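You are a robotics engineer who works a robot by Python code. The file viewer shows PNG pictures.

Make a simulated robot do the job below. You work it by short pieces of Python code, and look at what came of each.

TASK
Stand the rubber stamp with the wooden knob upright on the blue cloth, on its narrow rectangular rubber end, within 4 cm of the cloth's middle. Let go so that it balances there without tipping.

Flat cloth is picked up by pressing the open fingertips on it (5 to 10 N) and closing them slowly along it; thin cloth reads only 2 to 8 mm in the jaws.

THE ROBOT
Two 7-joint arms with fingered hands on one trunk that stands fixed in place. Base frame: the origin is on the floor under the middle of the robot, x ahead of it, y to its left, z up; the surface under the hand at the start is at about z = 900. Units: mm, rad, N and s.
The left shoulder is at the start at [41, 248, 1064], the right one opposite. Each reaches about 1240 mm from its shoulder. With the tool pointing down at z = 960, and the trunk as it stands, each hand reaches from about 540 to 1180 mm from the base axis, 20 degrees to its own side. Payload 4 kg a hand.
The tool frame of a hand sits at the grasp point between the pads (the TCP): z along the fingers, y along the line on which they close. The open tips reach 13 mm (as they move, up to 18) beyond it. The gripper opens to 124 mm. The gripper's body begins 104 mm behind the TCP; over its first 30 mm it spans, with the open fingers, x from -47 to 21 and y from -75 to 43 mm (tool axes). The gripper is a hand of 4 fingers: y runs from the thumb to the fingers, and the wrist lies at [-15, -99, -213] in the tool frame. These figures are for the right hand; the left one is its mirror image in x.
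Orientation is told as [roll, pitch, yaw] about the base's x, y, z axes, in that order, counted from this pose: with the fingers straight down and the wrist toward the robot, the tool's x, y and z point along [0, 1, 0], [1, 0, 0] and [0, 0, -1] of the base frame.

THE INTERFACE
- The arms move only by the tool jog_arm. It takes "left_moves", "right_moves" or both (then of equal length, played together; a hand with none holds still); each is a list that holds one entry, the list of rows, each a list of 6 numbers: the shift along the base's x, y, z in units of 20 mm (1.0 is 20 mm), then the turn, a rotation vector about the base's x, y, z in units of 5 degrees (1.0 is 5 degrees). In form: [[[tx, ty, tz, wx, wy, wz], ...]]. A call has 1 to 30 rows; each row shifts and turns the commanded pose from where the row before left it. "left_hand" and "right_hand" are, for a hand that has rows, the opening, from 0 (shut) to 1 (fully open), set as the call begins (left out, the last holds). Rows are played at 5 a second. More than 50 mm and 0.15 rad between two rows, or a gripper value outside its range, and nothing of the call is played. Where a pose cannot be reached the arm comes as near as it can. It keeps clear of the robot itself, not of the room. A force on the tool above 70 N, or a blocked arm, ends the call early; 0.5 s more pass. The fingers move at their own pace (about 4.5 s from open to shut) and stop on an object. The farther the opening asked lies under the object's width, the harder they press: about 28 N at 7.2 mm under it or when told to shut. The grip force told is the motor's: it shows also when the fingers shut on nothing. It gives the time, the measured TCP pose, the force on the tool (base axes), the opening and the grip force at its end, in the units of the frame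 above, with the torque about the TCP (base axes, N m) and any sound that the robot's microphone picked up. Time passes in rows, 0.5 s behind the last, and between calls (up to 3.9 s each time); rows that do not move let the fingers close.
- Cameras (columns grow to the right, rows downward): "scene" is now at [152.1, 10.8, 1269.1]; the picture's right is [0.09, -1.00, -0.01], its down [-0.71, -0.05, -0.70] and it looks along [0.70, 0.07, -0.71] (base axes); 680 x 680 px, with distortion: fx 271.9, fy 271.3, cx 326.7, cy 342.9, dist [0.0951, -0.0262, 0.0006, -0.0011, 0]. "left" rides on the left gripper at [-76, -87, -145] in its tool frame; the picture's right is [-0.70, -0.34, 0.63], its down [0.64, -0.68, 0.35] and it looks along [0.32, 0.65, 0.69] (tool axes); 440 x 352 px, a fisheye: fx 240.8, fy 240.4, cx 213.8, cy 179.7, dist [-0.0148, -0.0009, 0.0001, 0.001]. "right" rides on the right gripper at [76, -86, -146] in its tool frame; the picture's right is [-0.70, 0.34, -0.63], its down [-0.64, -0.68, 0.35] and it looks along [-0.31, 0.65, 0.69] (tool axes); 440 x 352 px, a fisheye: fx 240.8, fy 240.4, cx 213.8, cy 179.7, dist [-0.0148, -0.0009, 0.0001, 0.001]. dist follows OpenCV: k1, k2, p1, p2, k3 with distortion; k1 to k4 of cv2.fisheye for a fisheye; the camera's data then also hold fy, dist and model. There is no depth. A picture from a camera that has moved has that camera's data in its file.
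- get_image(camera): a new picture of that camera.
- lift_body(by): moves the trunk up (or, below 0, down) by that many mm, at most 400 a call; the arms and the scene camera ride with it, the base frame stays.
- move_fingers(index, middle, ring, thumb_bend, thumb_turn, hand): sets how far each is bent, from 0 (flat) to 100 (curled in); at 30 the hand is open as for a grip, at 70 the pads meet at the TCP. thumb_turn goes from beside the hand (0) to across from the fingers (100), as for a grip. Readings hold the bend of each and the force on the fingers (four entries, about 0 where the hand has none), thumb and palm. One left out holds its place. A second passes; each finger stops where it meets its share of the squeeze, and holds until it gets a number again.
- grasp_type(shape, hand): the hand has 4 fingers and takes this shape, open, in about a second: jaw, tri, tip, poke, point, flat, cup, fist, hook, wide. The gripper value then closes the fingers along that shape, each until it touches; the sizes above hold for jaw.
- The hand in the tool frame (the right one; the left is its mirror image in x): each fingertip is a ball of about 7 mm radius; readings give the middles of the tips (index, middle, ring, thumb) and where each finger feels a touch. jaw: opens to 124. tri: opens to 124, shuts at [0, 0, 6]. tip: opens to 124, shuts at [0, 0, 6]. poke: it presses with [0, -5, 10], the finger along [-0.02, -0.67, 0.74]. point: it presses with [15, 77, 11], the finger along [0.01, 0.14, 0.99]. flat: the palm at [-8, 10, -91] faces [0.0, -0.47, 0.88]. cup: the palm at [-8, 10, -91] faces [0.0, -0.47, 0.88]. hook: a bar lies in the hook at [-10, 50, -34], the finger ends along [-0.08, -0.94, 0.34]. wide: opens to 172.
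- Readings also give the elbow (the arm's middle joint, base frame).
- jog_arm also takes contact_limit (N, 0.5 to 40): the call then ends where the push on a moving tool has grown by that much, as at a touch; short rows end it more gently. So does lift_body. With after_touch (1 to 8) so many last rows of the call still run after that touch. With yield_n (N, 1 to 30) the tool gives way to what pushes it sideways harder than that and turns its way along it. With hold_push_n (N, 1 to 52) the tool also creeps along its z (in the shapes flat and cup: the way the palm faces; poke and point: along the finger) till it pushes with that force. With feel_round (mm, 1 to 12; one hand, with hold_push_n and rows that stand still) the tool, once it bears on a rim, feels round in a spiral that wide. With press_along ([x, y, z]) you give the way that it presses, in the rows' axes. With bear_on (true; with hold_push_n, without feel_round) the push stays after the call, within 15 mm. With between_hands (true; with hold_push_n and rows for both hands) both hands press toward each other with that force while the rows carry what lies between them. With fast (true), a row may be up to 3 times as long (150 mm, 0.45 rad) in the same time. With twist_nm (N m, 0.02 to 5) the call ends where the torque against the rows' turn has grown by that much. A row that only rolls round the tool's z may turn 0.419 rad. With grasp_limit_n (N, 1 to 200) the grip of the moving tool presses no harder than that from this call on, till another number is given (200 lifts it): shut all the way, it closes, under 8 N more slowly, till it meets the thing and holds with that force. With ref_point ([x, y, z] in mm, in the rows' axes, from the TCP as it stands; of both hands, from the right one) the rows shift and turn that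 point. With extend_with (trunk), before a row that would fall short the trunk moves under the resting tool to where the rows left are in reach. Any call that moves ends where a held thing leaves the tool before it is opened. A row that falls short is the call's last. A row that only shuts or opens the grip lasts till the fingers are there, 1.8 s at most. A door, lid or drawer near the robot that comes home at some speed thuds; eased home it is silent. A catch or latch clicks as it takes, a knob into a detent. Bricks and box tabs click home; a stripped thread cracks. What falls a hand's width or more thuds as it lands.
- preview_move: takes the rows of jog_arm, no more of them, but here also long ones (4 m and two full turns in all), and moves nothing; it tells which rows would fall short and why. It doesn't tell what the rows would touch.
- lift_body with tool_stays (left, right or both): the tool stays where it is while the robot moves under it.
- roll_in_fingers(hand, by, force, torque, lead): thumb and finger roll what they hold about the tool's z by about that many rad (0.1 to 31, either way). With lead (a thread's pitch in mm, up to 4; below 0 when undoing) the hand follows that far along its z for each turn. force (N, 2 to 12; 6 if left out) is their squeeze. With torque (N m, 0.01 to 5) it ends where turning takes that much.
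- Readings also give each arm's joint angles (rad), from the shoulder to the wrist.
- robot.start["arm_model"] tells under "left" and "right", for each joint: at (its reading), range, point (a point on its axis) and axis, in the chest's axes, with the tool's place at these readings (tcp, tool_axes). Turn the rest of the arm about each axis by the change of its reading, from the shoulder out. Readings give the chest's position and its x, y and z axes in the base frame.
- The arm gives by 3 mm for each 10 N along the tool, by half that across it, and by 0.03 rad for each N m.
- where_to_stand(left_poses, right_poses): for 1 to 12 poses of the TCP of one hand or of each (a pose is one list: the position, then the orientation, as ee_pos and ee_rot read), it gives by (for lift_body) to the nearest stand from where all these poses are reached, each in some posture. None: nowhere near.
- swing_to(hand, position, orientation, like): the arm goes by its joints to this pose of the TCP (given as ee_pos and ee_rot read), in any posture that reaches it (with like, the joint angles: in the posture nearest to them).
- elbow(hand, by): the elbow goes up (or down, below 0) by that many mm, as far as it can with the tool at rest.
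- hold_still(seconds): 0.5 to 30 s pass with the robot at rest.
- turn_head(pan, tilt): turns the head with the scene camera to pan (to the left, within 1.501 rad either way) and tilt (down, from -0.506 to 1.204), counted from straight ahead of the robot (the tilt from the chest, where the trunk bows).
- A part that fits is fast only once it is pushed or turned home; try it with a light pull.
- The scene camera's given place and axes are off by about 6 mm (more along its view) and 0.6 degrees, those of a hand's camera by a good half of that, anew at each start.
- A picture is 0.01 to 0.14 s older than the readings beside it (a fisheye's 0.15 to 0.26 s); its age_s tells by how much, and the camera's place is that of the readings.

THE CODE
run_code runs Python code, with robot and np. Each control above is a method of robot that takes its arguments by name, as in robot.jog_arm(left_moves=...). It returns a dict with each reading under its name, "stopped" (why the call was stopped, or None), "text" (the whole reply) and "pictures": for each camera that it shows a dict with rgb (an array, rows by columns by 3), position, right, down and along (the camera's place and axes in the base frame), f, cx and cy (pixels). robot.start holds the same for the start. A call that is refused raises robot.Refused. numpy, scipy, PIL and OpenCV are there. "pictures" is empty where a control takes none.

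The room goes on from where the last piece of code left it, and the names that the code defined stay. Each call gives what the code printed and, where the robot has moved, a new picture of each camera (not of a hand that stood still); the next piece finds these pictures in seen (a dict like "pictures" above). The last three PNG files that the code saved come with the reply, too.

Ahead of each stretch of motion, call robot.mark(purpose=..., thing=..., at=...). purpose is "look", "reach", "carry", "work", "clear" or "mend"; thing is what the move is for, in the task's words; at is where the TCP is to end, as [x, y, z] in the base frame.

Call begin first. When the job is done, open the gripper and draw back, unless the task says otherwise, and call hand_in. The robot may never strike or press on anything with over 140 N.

Request:
begin()

```text
The code runs in /workdir/runs/start0.
time: 0.0
left_ee_pos: [643.0, 515.3, 1116.5]
left_ee_rot: [-0.001, 0.002, 0.0]
left_force: [-0.2, -0.2, -0.1]
left_torque: [-0.01, -0.05, 0.01]
left_opening: 123.8
left_finger_force: 0.2
left_shape: jaw
left_bend: [30.0, 30.0, 30.0, 30.0, 98.0]
left_finger forces: [0.0, 0.0, 0.0, 0.1, 0.0, 0.1]
left_fingertips: [[-8.4, 69.1, 4.6], [9.4, 69.1, 5.2], [26.1, 69.6, 0.1], [-0.1, -68.8, 0.9]]
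left_joint angles: [1.244, 1.143, -0.351, 1.932, 1.246, -1.82, 0.487]
left_elbow: [259.3, 715.8, 987.9]
right_ee_pos: [793.0, -97.9, 1131.2]
right_ee_rot: [-0.003, 0.003, -0.001]
right_force: [-0.3, 0.2, -0.6]
right_torque: [0.0, -0.02, 0.0]
right_opening: 123.7
right_finger_force: 0.1
right_shape: jaw
right_bend: [30.0, 30.0, 30.0, 30.0, 98.0]
right_finger forces: [0.0, 0.0, 0.1, 0.1, 0.0, 0.0]
right_fingertips: [[7.9, 68.4, 4.6], [-9.4, 69.4, 4.8], [-26.8, 70.4, 1.0], [-0.2, -68.9, 1.0]]
right_joint angles: [1.861, 0.572, -1.187, 1.688, -1.984, 1.7, -2.136]
right_elbow: [489.6, -501.1, 1140.2]
trunk travel left (down, up): [-227.0, 251.0]
chest position: [7.3, 2.4, 1067.3]
chest axes: [[0.9878, -0.0004, -0.156], [0.0, 1.0, -0.0023], [0.156, 0.0022, 0.9878]]
head pan, tilt: [0.087, 0.637]
at 0 s; pictures: scene, right, left
```

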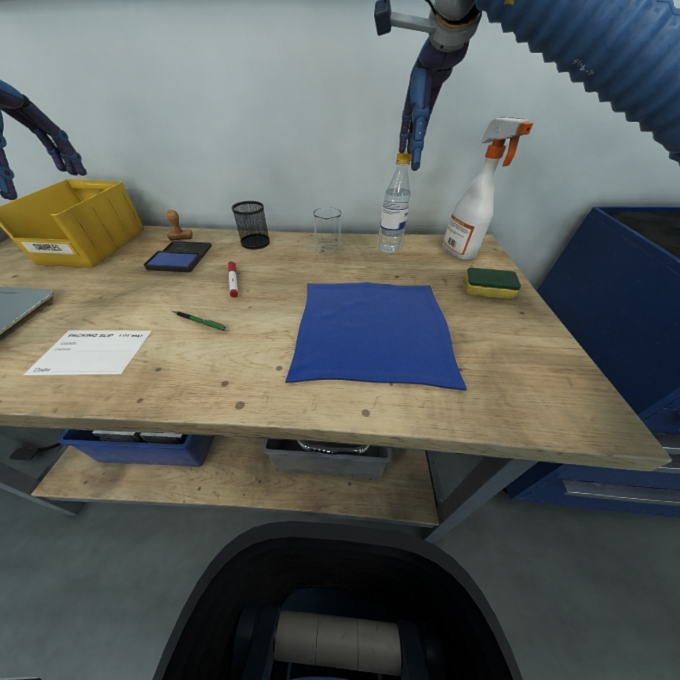

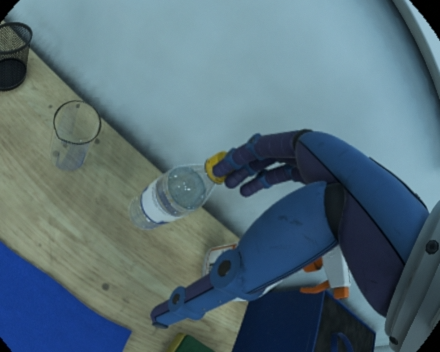

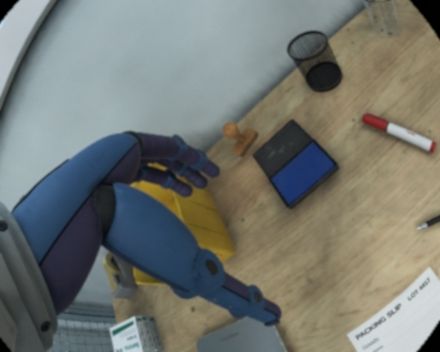

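```python
import cv2, numpy as np
from PIL import Image
s=robot.start
print(s.keys())
P=s['pictures']
for k,v in P.items():
    print(k,{a:(b if a!='rgb' else b.shape) for a,b in v.items()})
def crop(p,x0,y0,x1,y1,sc,name):
    im=Image.fromarray(p['rgb'][y0:y1,x0:x1]).resize(((x1-x0)*sc,(y1-y0)*sc),Image.BICUBIC); im.save(name)
crop(P['scene'],130,185,250,285,8,'a.png')
crop(P['left'],200,100,350,220,7,'b.png')
print(s['arm_model'])
```

```text
dict_keys(['stopped', 'text', 'time', 'left_ee_pos', 'left_ee_rot', 'left_force', 'left_torque', 'left_opening', 'left_finger_force', 'left_shape', 'left_bend', 'left_finger forces', 'left_fingertips', 'left_joint angles', 'left_elbow', 'right_ee_pos', 'right_ee_rot', 'right_force', 'right_torque', 'right_opening', 'right_finger_force', 'right_shape', 'right_bend', 'right_finger forces', 'right_fingertips', 'right_joint angles', 'right_elbow', 'trunk travel left (down, up)', 'chest position', 'chest axes', 'head pan, tilt', 'pictures', 'arm_model'])
scene {'position': array([ 152.1,   10.8, 1269.1]), 'right': array([ 0.0853, -0.9963, -0.0112]), 'down': array([-0.7103, -0.0529, -0.7019]), 'along': array([ 0.6987,  0.0678, -0.7122]), 'f': 271.9, 'cx': 326.7, 'cy': 342.9, 'fy': 271.3, 'dist': array([ 0.0951, -0.0262,  0.0006, -0.0011,  0.    ]), 'model': 'radial', 'age_s': 0.028, 'rgb': (680, 680, 3)}
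right {'position': array([ 707.3,  -20.8, 1277.5]), 'right': array([ 0.3397, -0.6955,  0.6331]), 'down': array([-0.6819, -0.6458, -0.3434]), 'along': array([ 0.6477, -0.3151, -0.6936]), 'f': 240.8, 'cx': 213.8, 'cy': 179.7, 'fy': 240.4, 'dist': array([-0.0148, -0.0009,  0.0001,  0.001 ]), 'model': 'fisheye', 'age_s': 0.212, 'rgb': (352, 440, 3)}
left {'position': array([ 555.8,  438.8, 1262.2]), 'right': array([-0.3364, -0.6967, -0.6336]), 'down': array([-0.682 ,  0.6442, -0.3462]), 'along': array([ 0.6495,  0.3156, -0.6919]), 'f': 240.8, 'cx': 213.8, 'cy': 179.7, 'fy': 240.4, 'dist': array([-0.0148, -0.0009,  0.0001,  0.001 ]), 'model': 'fisheye', 'age_s': 0.247, 'rgb': (352, 440, 3)}
{'left': {'at': [1.24477, 1.14284, -0.35029, 1.93208, 1.24651, -1.81968, 0.48764], 'range': [[-1.15192, 2.96706], [-0.40143, 2.56563], [-2.56563, 2.56563], [0.03491, 2.51327], [-2.86234, 2.86234], [-2.00713, 2.00713], [-3.00197, 3.00197]], 'point': [[33.9, 160.3, 1.7], [33.9, 245.6, 1.9], [95.3, 387.6, -18.2], [260.2, 713.7, -36.1], [345.1, 672.9, 90.6], [480.6, 523.9, 347.5], [520.3, 524.1, 309.5]], 'axis': [[0.0004, -1.0, -0.0022], [0.3151, -0.002, 0.949], [-0.3936, -0.9102, 0.1288], [0.703, -0.3883, -0.5959], [-0.415, 0.4564, -0.787], [-0.3235, -0.8826, -0.3412], [-0.7219, -0.0029, 0.6919]], 'slides': [False, False, False, False, False, False, False], 'tcp': [612.5, 509.6, 152.9], 'tool_axes': [[-0.0008, 1.0, 0.0033], [0.9871, 0.0003, 0.1602], [0.1602, 0.0034, -0.9871]]}, 'right': {'at': [1.86017, 0.57177, -1.18595, 1.68773, -1.98461, 1.6996, -2.13558], 'range': [[-1.15192, 2.96706], [-0.40143, 2.56563], [-2.56563, 2.56563], [0.03491, 2.51327], [-2.86234, 2.86234], [-2.00713, 2.00713], [-3.00197, 3.00197]], 'point': [[34.1, -165.2, 1.0], [34.1, -250.5, 0.8], [159.7, -334.9, 38.7], [466.2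, -503.5, 145.7], [539.1, -391.4, 229.6], [628.6, -118.4, 384.6], [668.3, -118.2, 346.5]], 'axis': [[0.0004, -1.0, -0.0022], [0.2905, 0.0022, -0.9569], [0.8049, -0.5413, 0.2431], [-0.4635, -0.3177, 0.8272], [0.2741, 0.8363, 0.4748], [-0.5851, 0.5369, -0.6078], [0.7217, 0.0028, -0.6922]], 'slides': [False, False, False, False, False, False, False], 'tcp': [760.4, -102.7, 190.0], 'tool_axes': [[-0.0007, 1.0, 0.0034], [0.9872, 0.0001, 0.1598], [0.1598, 0.0034, -0.9871]]}}
at 0 s; pictures: a.png, b.png
```

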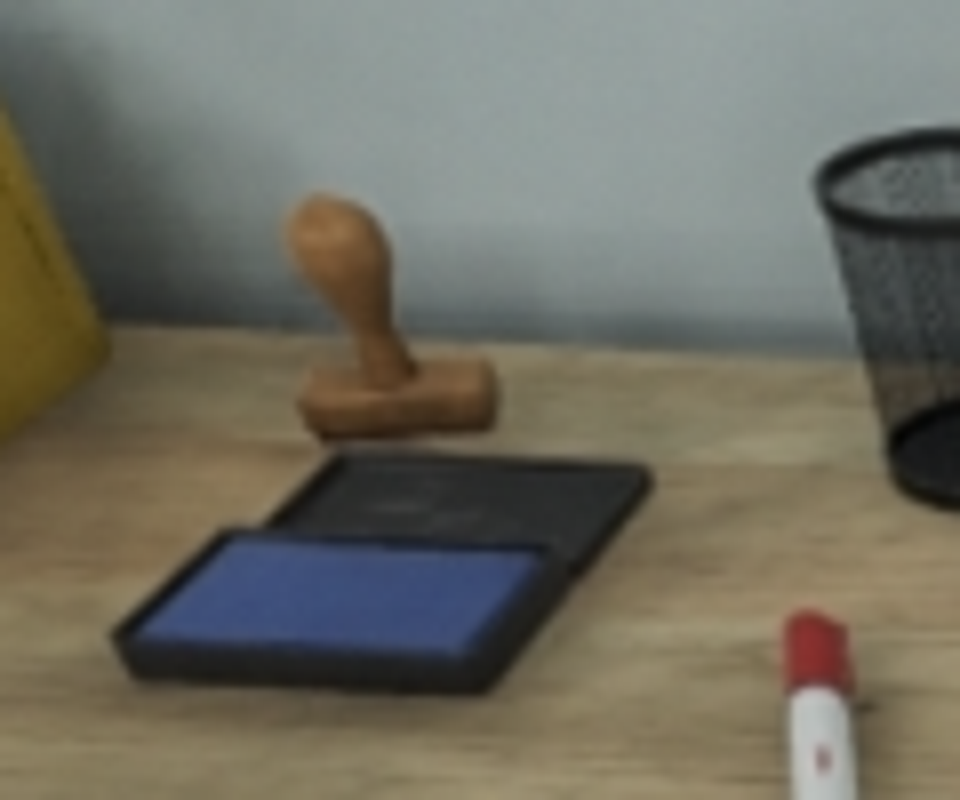

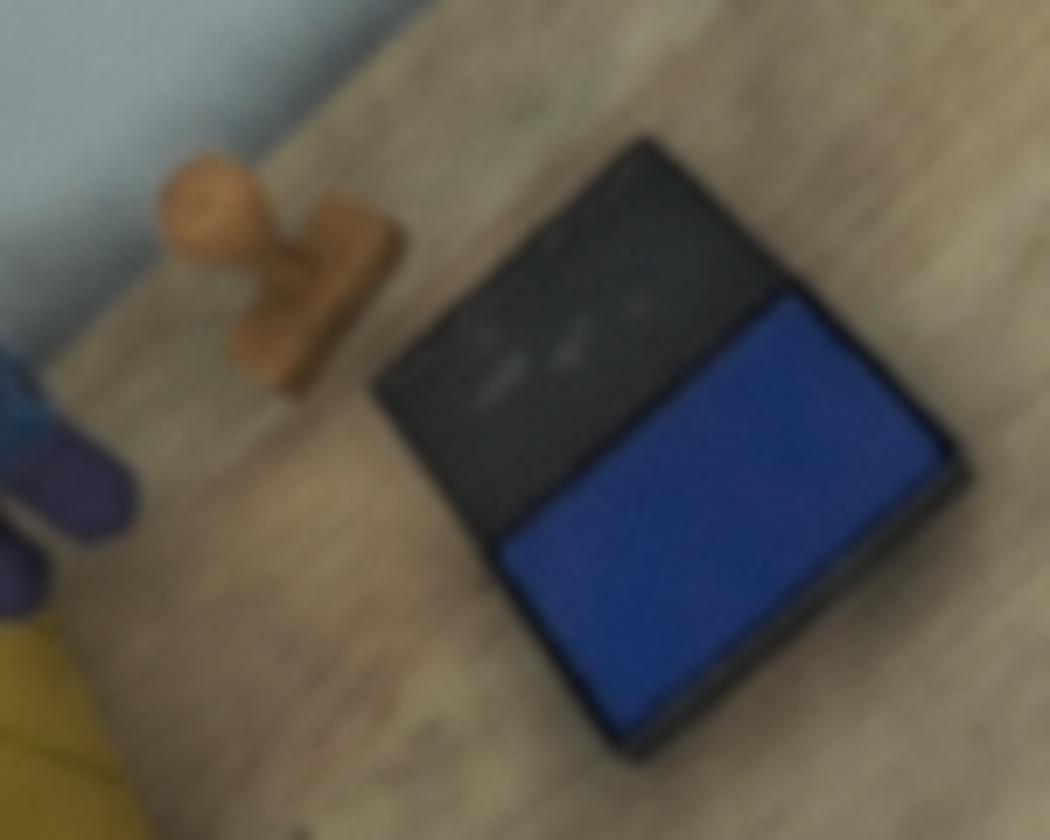

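```python
from scipy.spatial.transform import Rotation as Rot
def K(p): return np.array([[p['f'],0,p['cx']],[0,p['fy'],p['cy']],[0,0,1.]])
def ray(p,u,v):
    pt=np.array([[[u,v]]],float)
    if p['model']=='fisheye': n=cv2.fisheye.undistortPoints(pt,K(p),np.array(p['dist']))[0,0]
    else: n=cv2.undistortPointsIter(pt,K(p),np.array(p['dist']),None,None,(3,100,1e-9))[0,0]
    d=n[0]*p['right']+n[1]*p['down']+p['along']
    return np.array(p['position']),d/np.linalg.norm(d)
def onz(p,u,v,z=900):
    o,d=ray(p,u,v); return o+d*(z-o[2])/d[2]
def proj(p,X):
    X=np.atleast_2d(X).astype(float)-p['position']
    c=np.stack([X@p['right'],X@p['down'],X@p['along']],1)
    if p['model']=='fisheye': r,_=cv2.fisheye.projectPoints(c[None],np.zeros(3),np.zeros(3),K(p),np.array(p['dist']))
    else: r,_=cv2.projectPoints(c,np.zeros(3),np.zeros(3),K(p),np.array(p['dist']))
    return r.reshape(-1,2)
def tri(*obs):
    A=np.zeros((3,3));b=np.zeros(3);rs=[]
    for p,u,v in obs:
        o,d=ray(p,u,v);M=np.eye(3)-np.outer(d,d);A+=M;b+=M@o;rs.append((o,M))
    X=np.linalg.solve(A,b)
    return X.round(1),[round(float(np.linalg.norm(M@(X-o))),1) for o,M in rs]
np.set_printoptions(suppress=True,precision=3)
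S=P['scene'];L=P['left'];R=P['right']
sa=lambda x,y:(S,130+(x+.5)/8-.5,185+(y+.5)/8-.5)
lb=lambda x,y:(L,200+(x+.5)/7-.5,100+(y+.5)/7-.5)
print('knob',tri(sa(338,246),lb(213,207)))
print('pad far R',tri(sa(650,468),lb(645,137)))
print('pad far L',tri(sa(338,454),lb(374,385)))
print('blue near L',tri(sa(130,638),lb(622,738)))
print('blue near R',tri(sa(464,655),lb(950,455)))
print('blue far R',tri(sa(540,553),lb(793,290)))
print('blue far L',tri(sa(230,540),lb(500,550)))
print('stamp near top L',tri(sa(302,405),lb(283,388)))
print('stamp near top R',tri(sa(480,395),lb(398,228)))
print('marker cap',tri((S,231.5,264),(L,366,119)))
print('pen tip',tri((S,172.5,311.5),(L,417,228)))
print('paper',tri((S,151,331),(L,430,267)))
for n,uv in dict(c1=(307,284),c2=(430,286),c3=(466,389),c4=(286,382),wall1=(143,226),wall2=(235,229.5),wall3=(440,234),bin1=(143,228),bin2=(92,266),bin3=(36,264),edge1=(0,415),edge2=(668,457)).items():
    print(n,onz(S,*uv))
for uv in [(430,10),(260,165),(60,360)]: print('wall L',onz(*lb(*uv)))
crop(S,270,260,490,410,5,'a.png')
crop(S,0,150,280,330,4,'b.png')
crop(L,0,0,440,352,2,'c.png')
```

```text
knob (array([894.3, 495.8, 972.4]), [0.1, 0.1])
pad far R (array([859.9, 397.3, 916.7]), [1.1, 1.1])
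pad far L (array([854. , 499. , 920.6]), [1.3, 1.3])
blue near L (array([724.3, 498. , 923.5]), [0.9, 0.9])
blue near R (array([725.6, 400.1, 922.5]), [0.0, 0.0])
blue far R (array([784.5, 400.5, 925. ]), [0.1, 0.1])
blue far L (array([782.7, 496.6, 925.7]), [1.6, 1.6])
stamp near top L (array([871.7, 518.2, 927.3]), [0.5, 0.5])
stamp near top R (array([888.9, 465. , 925.8]), [1.0, 1.0])
marker cap (array([751.7, 305.1, 917.9]), [2.4, 2.4])
pen tip (array([570.3, 365.8, 911.4]), [0.7, 0.7])
paper (array([514.8, 381. , 907.3]), [0.8, 0.8])
c1 [710.029 110.389 900.   ]
c2 [ 718.927 -179.274  900.   ]
c3 [ 428.019 -183.859  900.   ]
c4 [417.864 105.725 900.   ]
wall1 [982.618 659.783 900.   ]
wall2 [992.264 375.618 900.   ]
wall3 [ 996.458 -253.345  900.   ]
bin1 [968.732 652.174 900.   ]
bin2 [740.126 652.438 900.   ]
bin3 [735.398 786.974 900.   ]
edge1 [334.212 502.01  900.   ]
edge2 [ 345.328 -400.08   900.   ]
wall L [975.671 412.72  900.   ]
wall L [977.79  488.906 900.   ]
wall L [977.224 584.016 900.   ]
at 0 s; pictures: a.png, b.png, c.png
```

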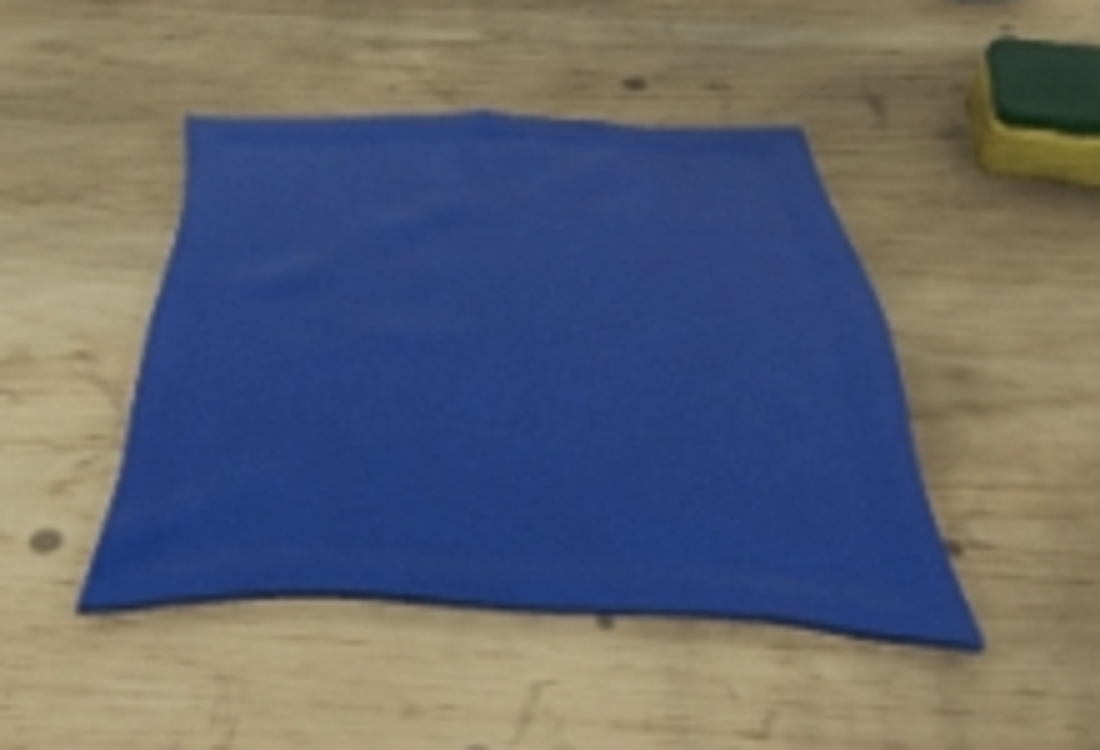

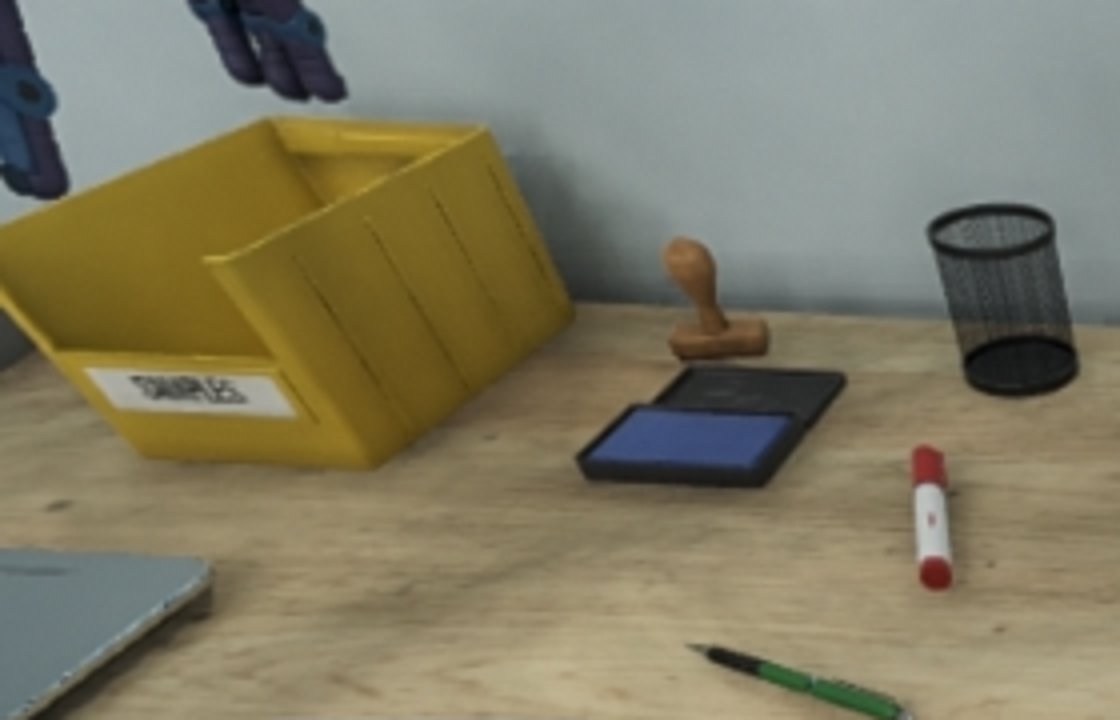

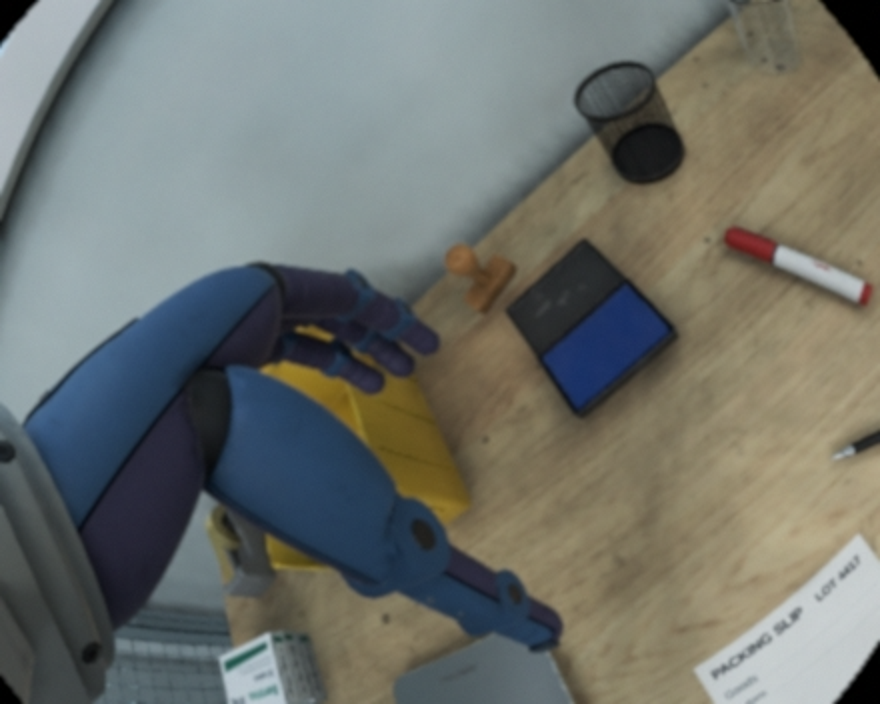

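```python
R0=np.array([[0,1,0],[1,0,0],[0,0,-1.]]).T
def Rb(rot): return Rot.from_euler('xyz',rot)
def rows_path(pts,rots):
    rows=[]
    for i in range(1,len(pts)):
        w=(rots[i]*rots[i-1].inv()).as_rotvec()
        rows.append([float(a) for a in np.r_[(np.array(pts[i])-np.array(pts[i-1]))/20,np.degrees(w)/5]])
    return rows
def ease(n):
    t=np.linspace(0,1,n+1); return t*t*(3-2*t)
def rows_to(p0,r0,p1,r1,n):
    p0=np.array(p0,float);p1=np.array(p1,float);A=Rb(r0);w=(Rb(r1)*A.inv()).as_rotvec()
    e=ease(n)
    return rows_path([p0+(p1-p0)*t for t in e],[Rot.from_rotvec(w*t)*A for t in e])
yw=np.radians(-72)
pts=[s['left_ee_pos'],[890,496,1040],[894,496,972],[880,490,1040],[565,-37,1040],[565,-37,975]]
rots=[Rb(s['left_ee_rot'])]+[Rb([0,0,yw])]*5
r=robot.preview_move(left_moves=[rows_path(pts,rots)]); print(r['text'])
def avg(cam,n=6):
    ps=[robot.get_image(camera=cam)['pictures'][cam] for _ in range(n)]
    p=dict(ps[-1]); p['rgb']=np.mean([q['rgb'] for q in ps],0).round().astype(np.uint8); return p
S0=avg('scene',4)
c=S0['rgb'][270:400,275:480].astype(float)
g=cv2.GaussianBlur(c.sum(2),(0,0),1.0); m=np.median(g[30:100,50:150])
Image.fromarray(np.clip((g-m)*5+128,0,255).astype(np.uint8)).resize((1025,650),Image.BICUBIC).save('a.png')
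rgb=S0['rgb'].astype(int); mask=((rgb[...,2]-rgb[...,0])>35).astype(np.uint8); mask[:275]=0;mask[400:]=0;mask[:,:275]=0;mask[:,480:]=0
cn=max(cv2.findContours(mask,cv2.RETR_EXTERNAL,cv2.CHAIN_APPROX_NONE)[0],key=len)[:,0]
for z in (900,905,910):
    W=np.array([onz(S0,u,v,z)[:2] for u,v in cn],np.float32); M=cv2.moments(W); print(z,M['m10']/M['m00'],M['m01']/M['m00'],cv2.minAreaRect(W))
print(proj(S0,[565,-37,905]))
print('cloth corner',tri((S,430,285.5),(R,131,331)))
print('spot',tri((S,396.3,276.2),(R,105.5,286.5)))
```

```text
every row is in reach
left fingertips at the last pose, as now bent (base frame): [[577.0, -107.0, 971.0], [593.0, -102.0, 971.0], [609.0, -97.0, 976.0], [542.0, 27.0, 975.0]]
900 573.8044627445755 -39.33384301700675 ((572.5069580078125, -39.94447326660156), (303.9203796386719, 294.8304138183594), 0.2120785117149353)
905 568.0918595705878 -38.65470746490988 ((566.8118896484375, -39.25701904296875), (299.8033142089844, 290.8365173339844), 0.21207711100578308)
910 562.3792555165047 -37.9755699348566 ((561.1168823242188, -38.56962585449219), (295.686279296875, 286.84259033203125), 0.21207726001739502)
[[370.194 325.331]]
cloth corner (array([ 700.3, -173.8,  913.9]), [1.2, 1.2])
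spot (array([ 742.6, -105.2,  909.8]), [2.5, 2.5])
at 0 s; pictures: scene, a.png
```

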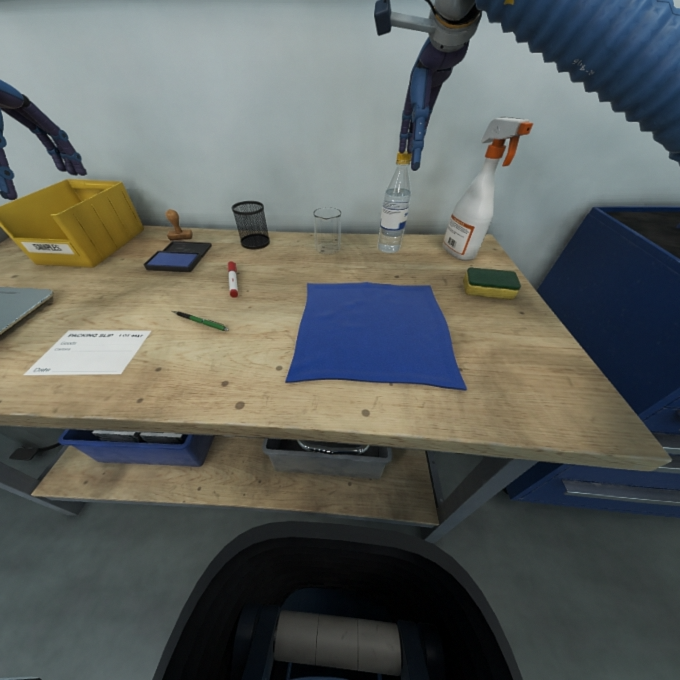

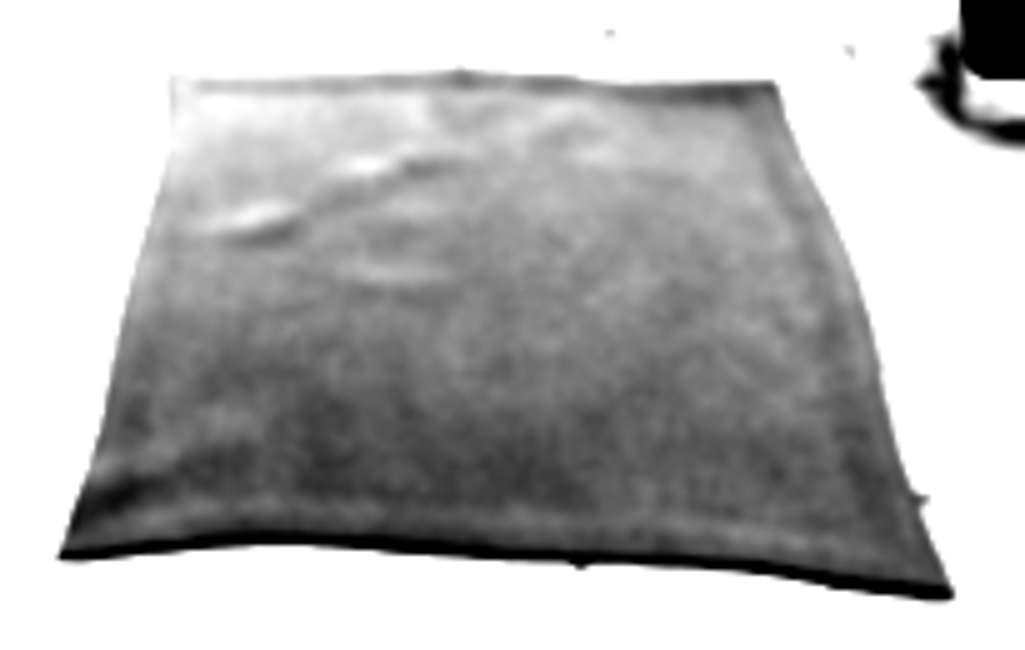

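```python
robot.mark(purpose="reach",thing="rubber stamp with the wooden knob",at=[890,496,1022])
r=robot.grasp_type(shape='tri',hand='left')
r=robot.jog_arm(left_moves=[rows_to(r['left_ee_pos'],r['left_ee_rot'],[890,496,1022],[0,0,yw],16)],left_hand=0.55)
print(r['text'])
```

```text
time: 3.0
left_ee_pos: [727.6, 507.9, 1082.4]
left_ee_rot: [-0.005, 0.003, -0.434]
left_force: [-0.6, -0.7, -0.4]
left_torque: [0.01, -0.03, -0.01]
left_opening: 47.7
left_finger_force: 27.3
left_shape: tri
left_bend: [55.0, 55.0, 96.0, 56.0, 100.0]
left_finger forces: [0.0, 0.1, 0.0, 0.0, 0.0, 0.0]
left_fingertips: [[-7.6, 31.0, 2.8], [9.0, 30.9, 2.4], [23.9, -10.1, -69.9], [-0.2, -23.4, 8.3]]
left_joint angles: [1.29, 1.044, -0.449, 1.703, 1.382, -1.679, 0.026]
left_elbow: [305.2, 689.0, 977.9]
right_ee_pos: [792.8, -98.0, 1131.3]
right_ee_rot: [-0.003, 0.003, -0.001]
right_force: [-0.4, -0.9, 0.3]
right_torque: [0.03, 0.01, 0.02]
right_opening: 123.7
right_finger_force: 0.0
right_shape: jaw
right_bend: [30.0, 30.0, 30.0, 30.0, 98.0]
right_finger forces: [0.0, 0.1, 0.1, 0.0, 0.0, 0.0]
right_fingertips: [[7.9, 68.4, 4.6], [-9.4, 69.4, 4.8], [-26.8, 70.4, 1.0], [-0.2, -68.9, 1.0]]
right_joint angles: [1.861, 0.571, -1.187, 1.688, -1.984, 1.702, -2.135]
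right_elbow: [491.4, -500.2, 1137.6]
left joints allow a turn about the tool's z of: [2.269, -2.967]
the left forearm leant on something, up to 24 N
trunk travel left (down, up): [-227.0, 251.0]
chest position: [7.2, 2.2, 1067.1]
chest axes: [[0.9877, -0.0003, -0.1561], [0.0, 1.0, -0.002], [0.1561, 0.002, 0.9877]]
head pan, tilt: [0.087, 0.637]
stops so far: 1
stopped in row 8 (left hand): the arm was blocked (forearm on something outside); the commanded pose is now the measured one
at 3 s; pictures: scene, left
```

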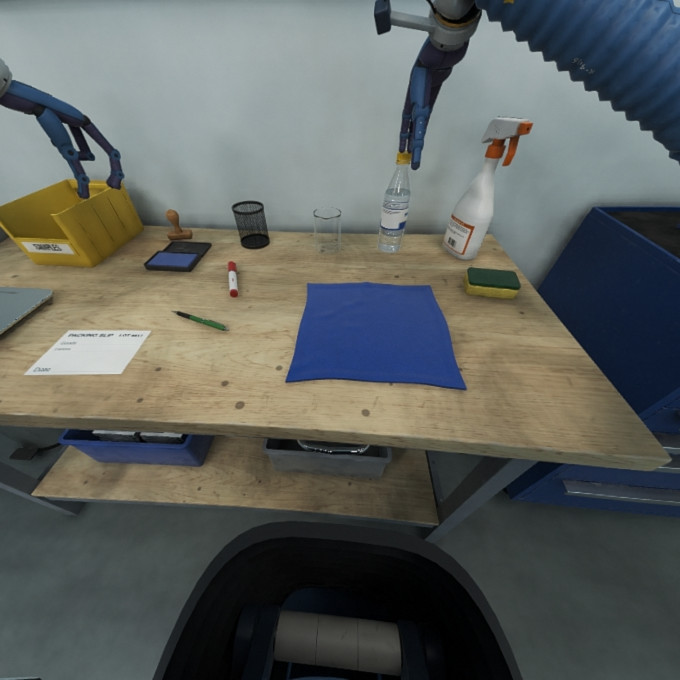

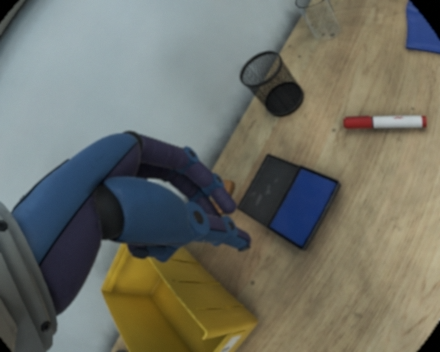

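```python
L1=seen['left'];S1=seen['scene']
robot.mark(purpose="look",thing="what the left forearm touched",at=r['left_ee_pos'])
r=robot.turn_head(pan=0.75,tilt=0.6)
print(r['text'])
```

```text
time: 5.0
left_ee_pos: [727.5, 507.8, 1082.6]
left_ee_rot: [-0.005, 0.003, -0.432]
left_force: [-0.1, -0.2, -0.8]
left_torque: [0.03, 0.02, 0.04]
left_opening: 67.7
left_finger_force: 0.0
left_shape: tri
left_bend: [48.0, 48.0, 95.0, 48.0, 100.0]
left_finger forces: [0.1, 0.0, 0.0, 0.1, 0.1, 0.0]
left_fingertips: [[-7.9, 41.2, 4.8], [8.8, 41.4, 4.5], [24.2, -10.6, -66.5], [0.1, -41.4, 4.8]]
left_joint angles: [1.292, 1.042, -0.449, 1.702, 1.381, -1.679, 0.028]
left_elbow: [305.9, 692.0, 980.0]
right_ee_pos: [793.8, -97.2, 1131.4]
right_ee_rot: [-0.003, 0.003, -0.001]
right_force: [-0.2, -0.6, -0.3]
right_torque: [0.01, 0.03, 0.03]
right_opening: 123.7
right_finger_force: 0.1
right_shape: jaw
right_bend: [30.0, 30.0, 30.0, 30.0, 98.0]
right_finger forces: [0.0, 0.1, 0.0, 0.1, 0.0, 0.0]
right_fingertips: [[7.9, 68.4, 4.6], [-9.4, 69.4, 4.8], [-26.8, 70.4, 1.0], [-0.2, -68.9, 1.0]]
right_joint angles: [1.862, 0.571, -1.187, 1.686, -1.984, 1.702, -2.136]
right_elbow: [492.2, -500.1, 1138.6]
the left forearm leant on something, up to 10 N
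trunk travel left (down, up): [-227.0, 251.0]
chest position: [6.9, 2.3, 1067.0]
chest axes: [[0.9878, -0.0003, -0.1558], [-0.0001, 1.0, -0.0021], [0.1558, 0.0021, 0.9878]]
head pan, tilt: [0.752, 0.602]
stops so far: 1
at 5 s; pictures: scene, left
```

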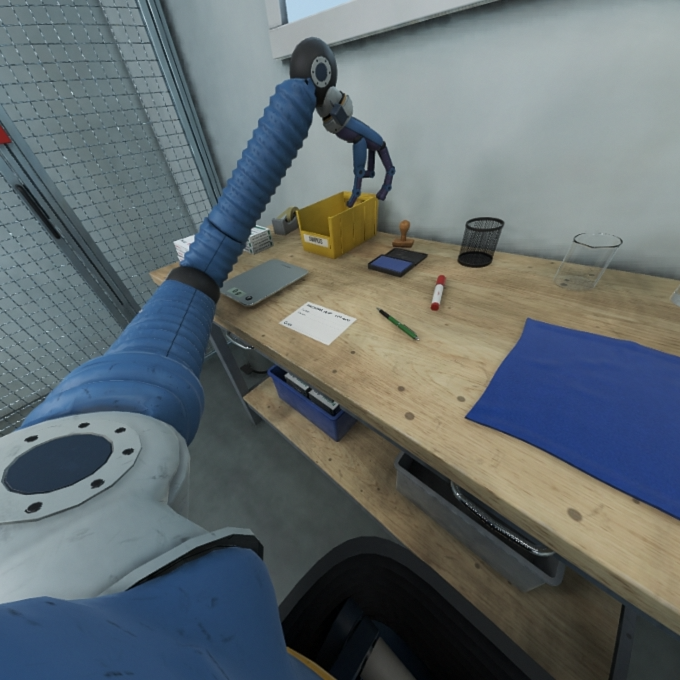

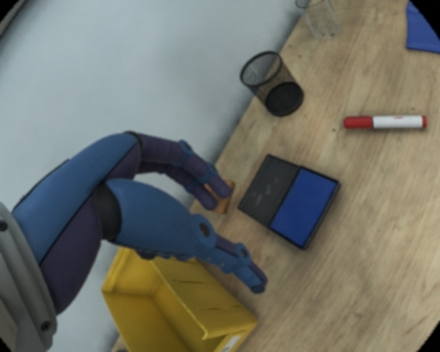

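```python
S2=seen['scene'];L2=seen['left']
robot.mark(purpose="mend",thing="left elbow off the table edge",at=r['left_ee_pos'])
r=robot.elbow(hand='left',by=220)
print(r['text'])
def onx(p,u,v,x):
    o,d=ray(p,u,v); return o+d*(x-o[0])/d[0]
print('sill',onx(S2,280,58,975),onx(S2,400,27,975),onx(S2,490,2,975))
```

```text
time: 8.5
left_ee_pos: [726.7, 506.7, 1082.8]
left_ee_rot: [-0.005, 0.003, -0.431]
left_force: [0.8, 0.4, -0.6]
left_torque: [-0.03, 0.02, 0.0]
left_opening: 67.7
left_finger_force: 0.0
left_shape: tri
left_bend: [48.0, 48.0, 95.0, 48.0, 100.0]
left_finger forces: [0.0, 0.0, 0.0, 0.1, 0.0, 0.0]
left_fingertips: [[-7.9, 41.2, 4.8], [8.8, 41.4, 4.5], [24.2, -10.6, -66.5], [0.1, -41.4, 4.8]]
left_joint angles: [2.482, 1.232, -2.047, 1.703, 1.834, -1.138, 0.01]
left_elbow: [200.1, 731.0, 1189.6]
right_ee_pos: [794.2, -97.5, 1131.1]
right_ee_rot: [-0.003, 0.003, -0.001]
right_force: [-1.0, -0.5, 0.0]
right_torque: [-0.01, 0.01, 0.03]
right_opening: 123.7
right_finger_force: 0.0
right_shape: jaw
right_bend: [30.0, 30.0, 30.0, 30.0, 98.0]
right_finger forces: [0.0, 0.1, 0.1, 0.0, 0.0, 0.1]
right_fingertips: [[7.9, 68.4, 4.6], [-9.4, 69.4, 4.8], [-26.8, 70.4, 1.0], [-0.2, -68.9, 1.0]]
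right_joint angles: [1.861, 0.571, -1.185, 1.686, -1.984, 1.7, -2.138]
right_elbow: [492.3, -501.8, 1142.3]
the left forearm leant on something, up to 9 N
trunk travel left (down, up): [-227.0, 251.0]
chest position: [7.1, 2.4, 1067.2]
chest axes: [[0.9878, -0.0004, -0.1559], [0.0, 1.0, -0.0023], [0.1559, 0.0022, 0.9878]]
head pan, tilt: [0.752, 0.602]
stops so far: 1
sill [ 975.    1033.334 1366.155] [ 975.     602.596 1363.256] [ 975.     406.565 1363.756]
at 8 s; pictures: scene
```

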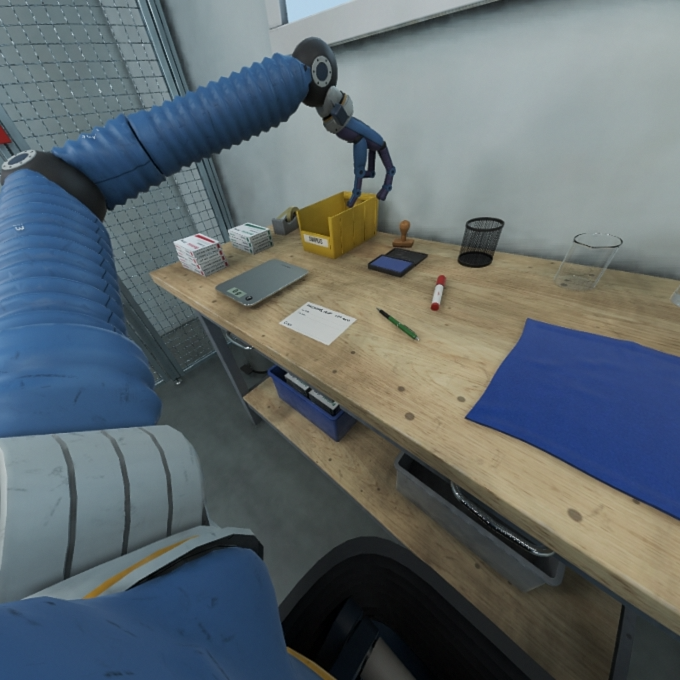

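```python
rows=rows_to(r['left_ee_pos'],r['left_ee_rot'],[886,496,1022],[0,0,yw],14)
print(robot.preview_move(left_moves=[rows])['text'])
robot.mark(purpose="reach",thing="rubber stamp with the wooden knob",at=[886,496,1022])
r=robot.jog_arm(left_moves=[rows])
def show(r): print('\n'.join(l for l in r['text'].split('\n') if not l.startswith(('right_','chest','trunk'))))
show(r)
```

```text
every row is in reach
left fingertips at the last pose, as now bent (base frame): [[890.0, 454.0, 1018.0], [907.0, 459.0, 1018.0], [905.0, 512.0, 1090.0], [873.0, 535.0, 1018.0]]
time: 12.4
left_ee_pos: [885.6, 496.6, 1022.6]
left_ee_rot: [0.002, -0.005, -1.256]
left_force: [0.0, 0.2, 0.0]
left_torque: [-0.01, 0.02, 0.03]
left_opening: 67.7
left_finger_force: 0.0
left_shape: tri
left_bend: [48.0, 48.0, 95.0, 48.0, 100.0]
left_finger forces: [0.1, 0.0, 0.0, 0.1, 0.0, 0.0]
left_fingertips: [[-7.9, 41.2, 4.8], [8.8, 41.4, 4.5], [24.2, -10.6, -66.5], [0.1, -41.4, 4.8]]
left_joint angles: [2.079, 0.869, -1.848, 1.025, 2.351, -1.395, -1.141]
left_elbow: [385.5, 622.5, 1183.1]
left joints allow a turn about the tool's z of: [0.873, -3.84]
head pan, tilt: [0.752, 0.602]
stops so far: 1
at 12 s; pictures: scene, left
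```

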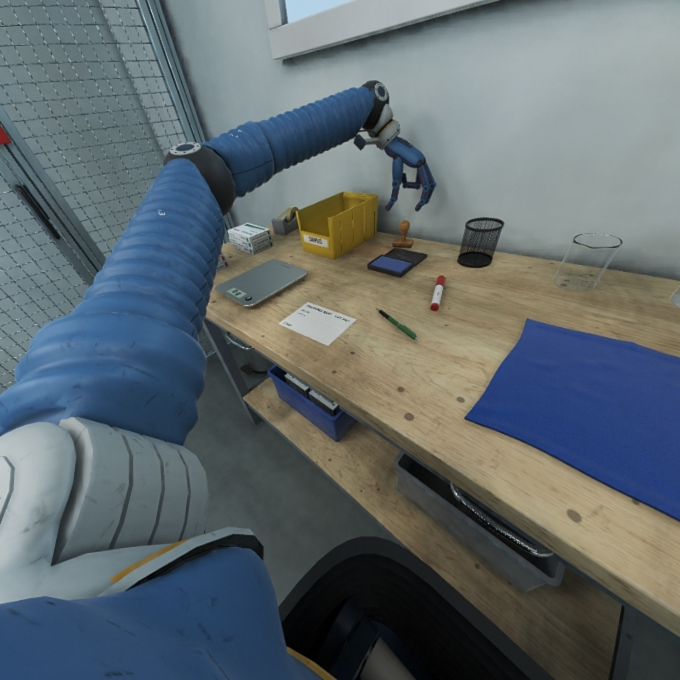

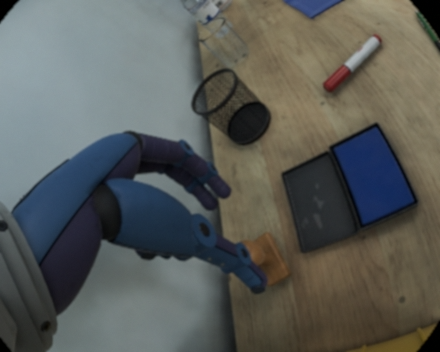

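```python
L3=avg('left',4);S3=avg('scene',4);r3=r
def tool(r): return np.array(r['left_ee_pos']),Rb(r['left_ee_rot']).as_matrix()@R0
def tips(r):
    p,M=tool(r); return p+np.array(r['left_fingertips'])@M.T
def view(p,x0,y0,x1,y1,sc,name,balls=(),lines=(),gain=1.0):
    im=np.array(Image.fromarray(p['rgb'][y0:y1,x0:x1]).resize(((x1-x0)*sc,(y1-y0)*sc),Image.BICUBIC))
    im=np.ascontiguousarray(np.clip(im*float(gain),0,255).astype(np.uint8))
    f=lambda X:np.round((proj(p,X)-[x0,y0]+.5)*sc-.5).astype(np.int32)
    for c,rad in balls:
        c=np.array(c,float);d=c-p['position'];d/=np.linalg.norm(d);a=np.cross(d,[0,0,1]);a/=np.linalg.norm(a);b=np.cross(d,a)
        t=np.linspace(0,2*np.pi,40)[:,None]
        cv2.polylines(im,[f(c+rad*(np.cos(t)*a+np.sin(t)*b))],True,(0,255,0),1)
    for l in lines: cv2.polylines(im,[f(np.array(l,float))],False,(255,0,0),1)
    Image.fromarray(im).save(name)
T=tips(r);bl=[(T[i],7) for i in (0,1,3)]+[([894.3,495.8,972.4],14)]
view(L3,180,160,330,310,7,'a.png',bl,gain=1.4)
view(S3,365,180,445,280,10,'b.png',bl,gain=1.2)
view(L3,270,110,430,260,6,'c.png',gain=1.4)
```

```text
at 12 s; pictures: a.png, b.png, c.png
```

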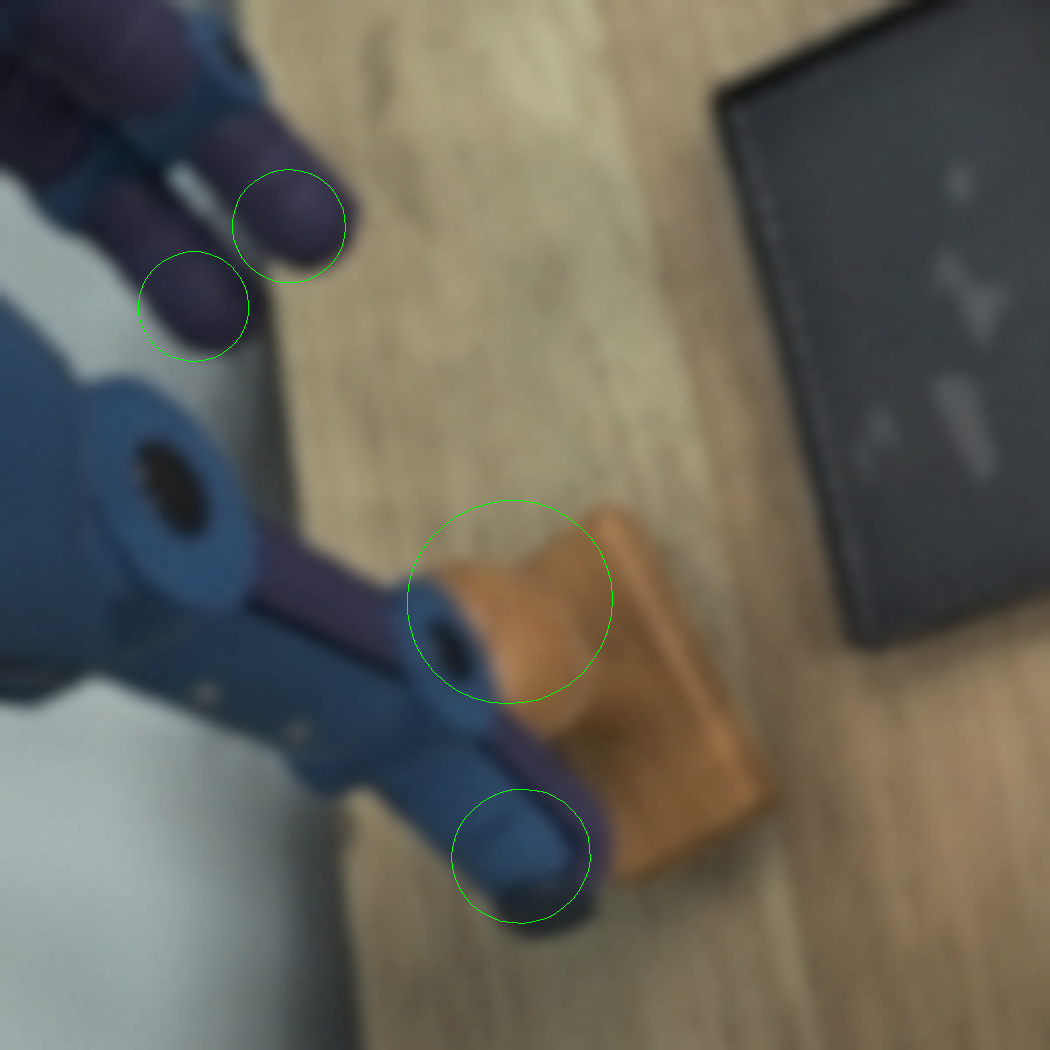

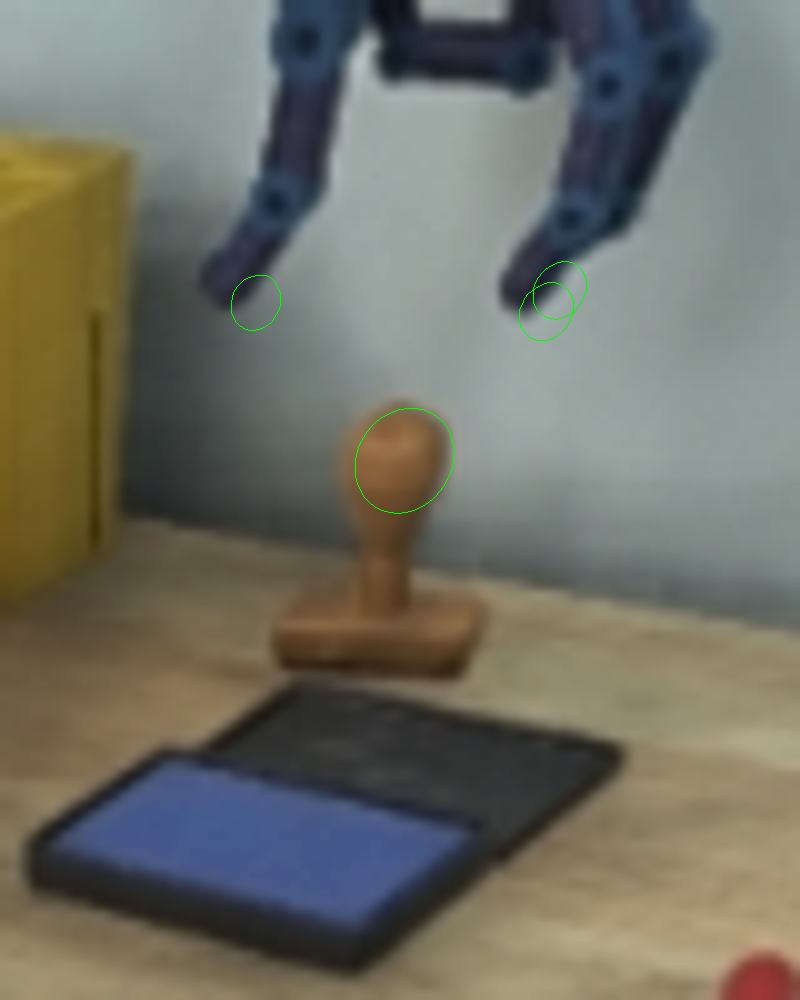

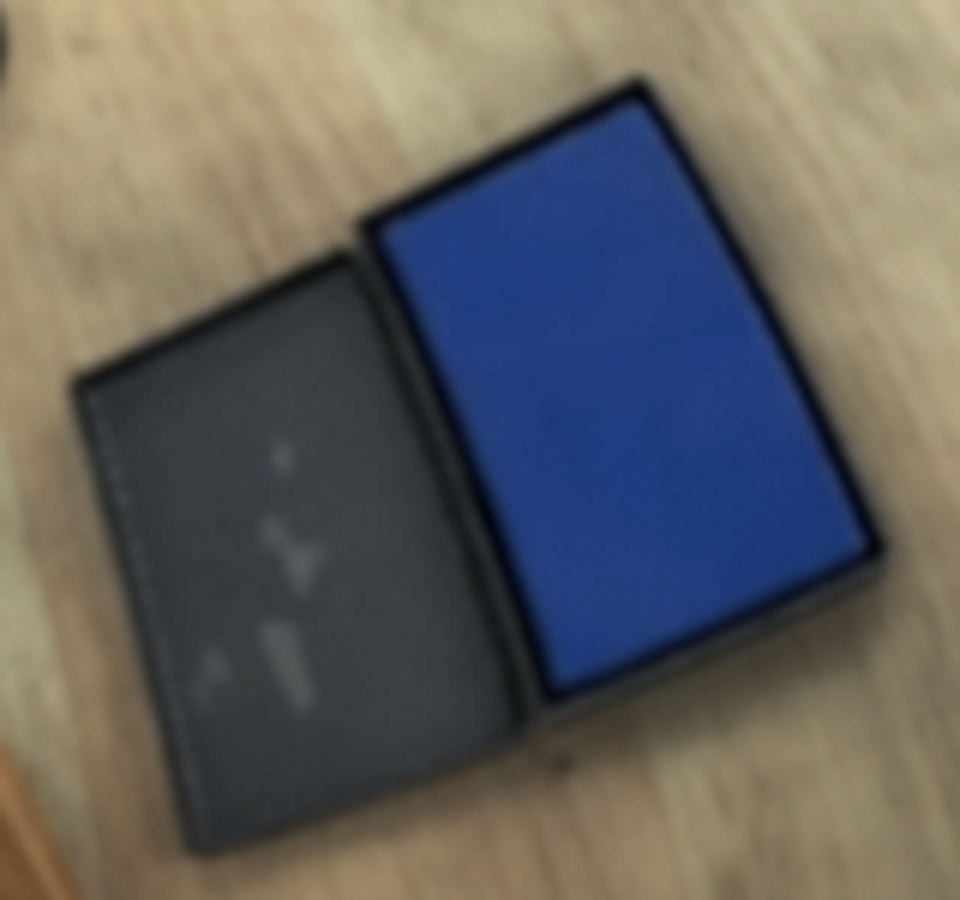

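```python
view(L2,190,145,350,260,6,'a.png',gain=1.3)
view(S2,335,170,445,280,9,'b.png',gain=1.2)
view(L3,225,220,300,300,12,'c.png',gain=1.7)
```

```text
at 12 s; pictures: a.png, b.png, c.png
```

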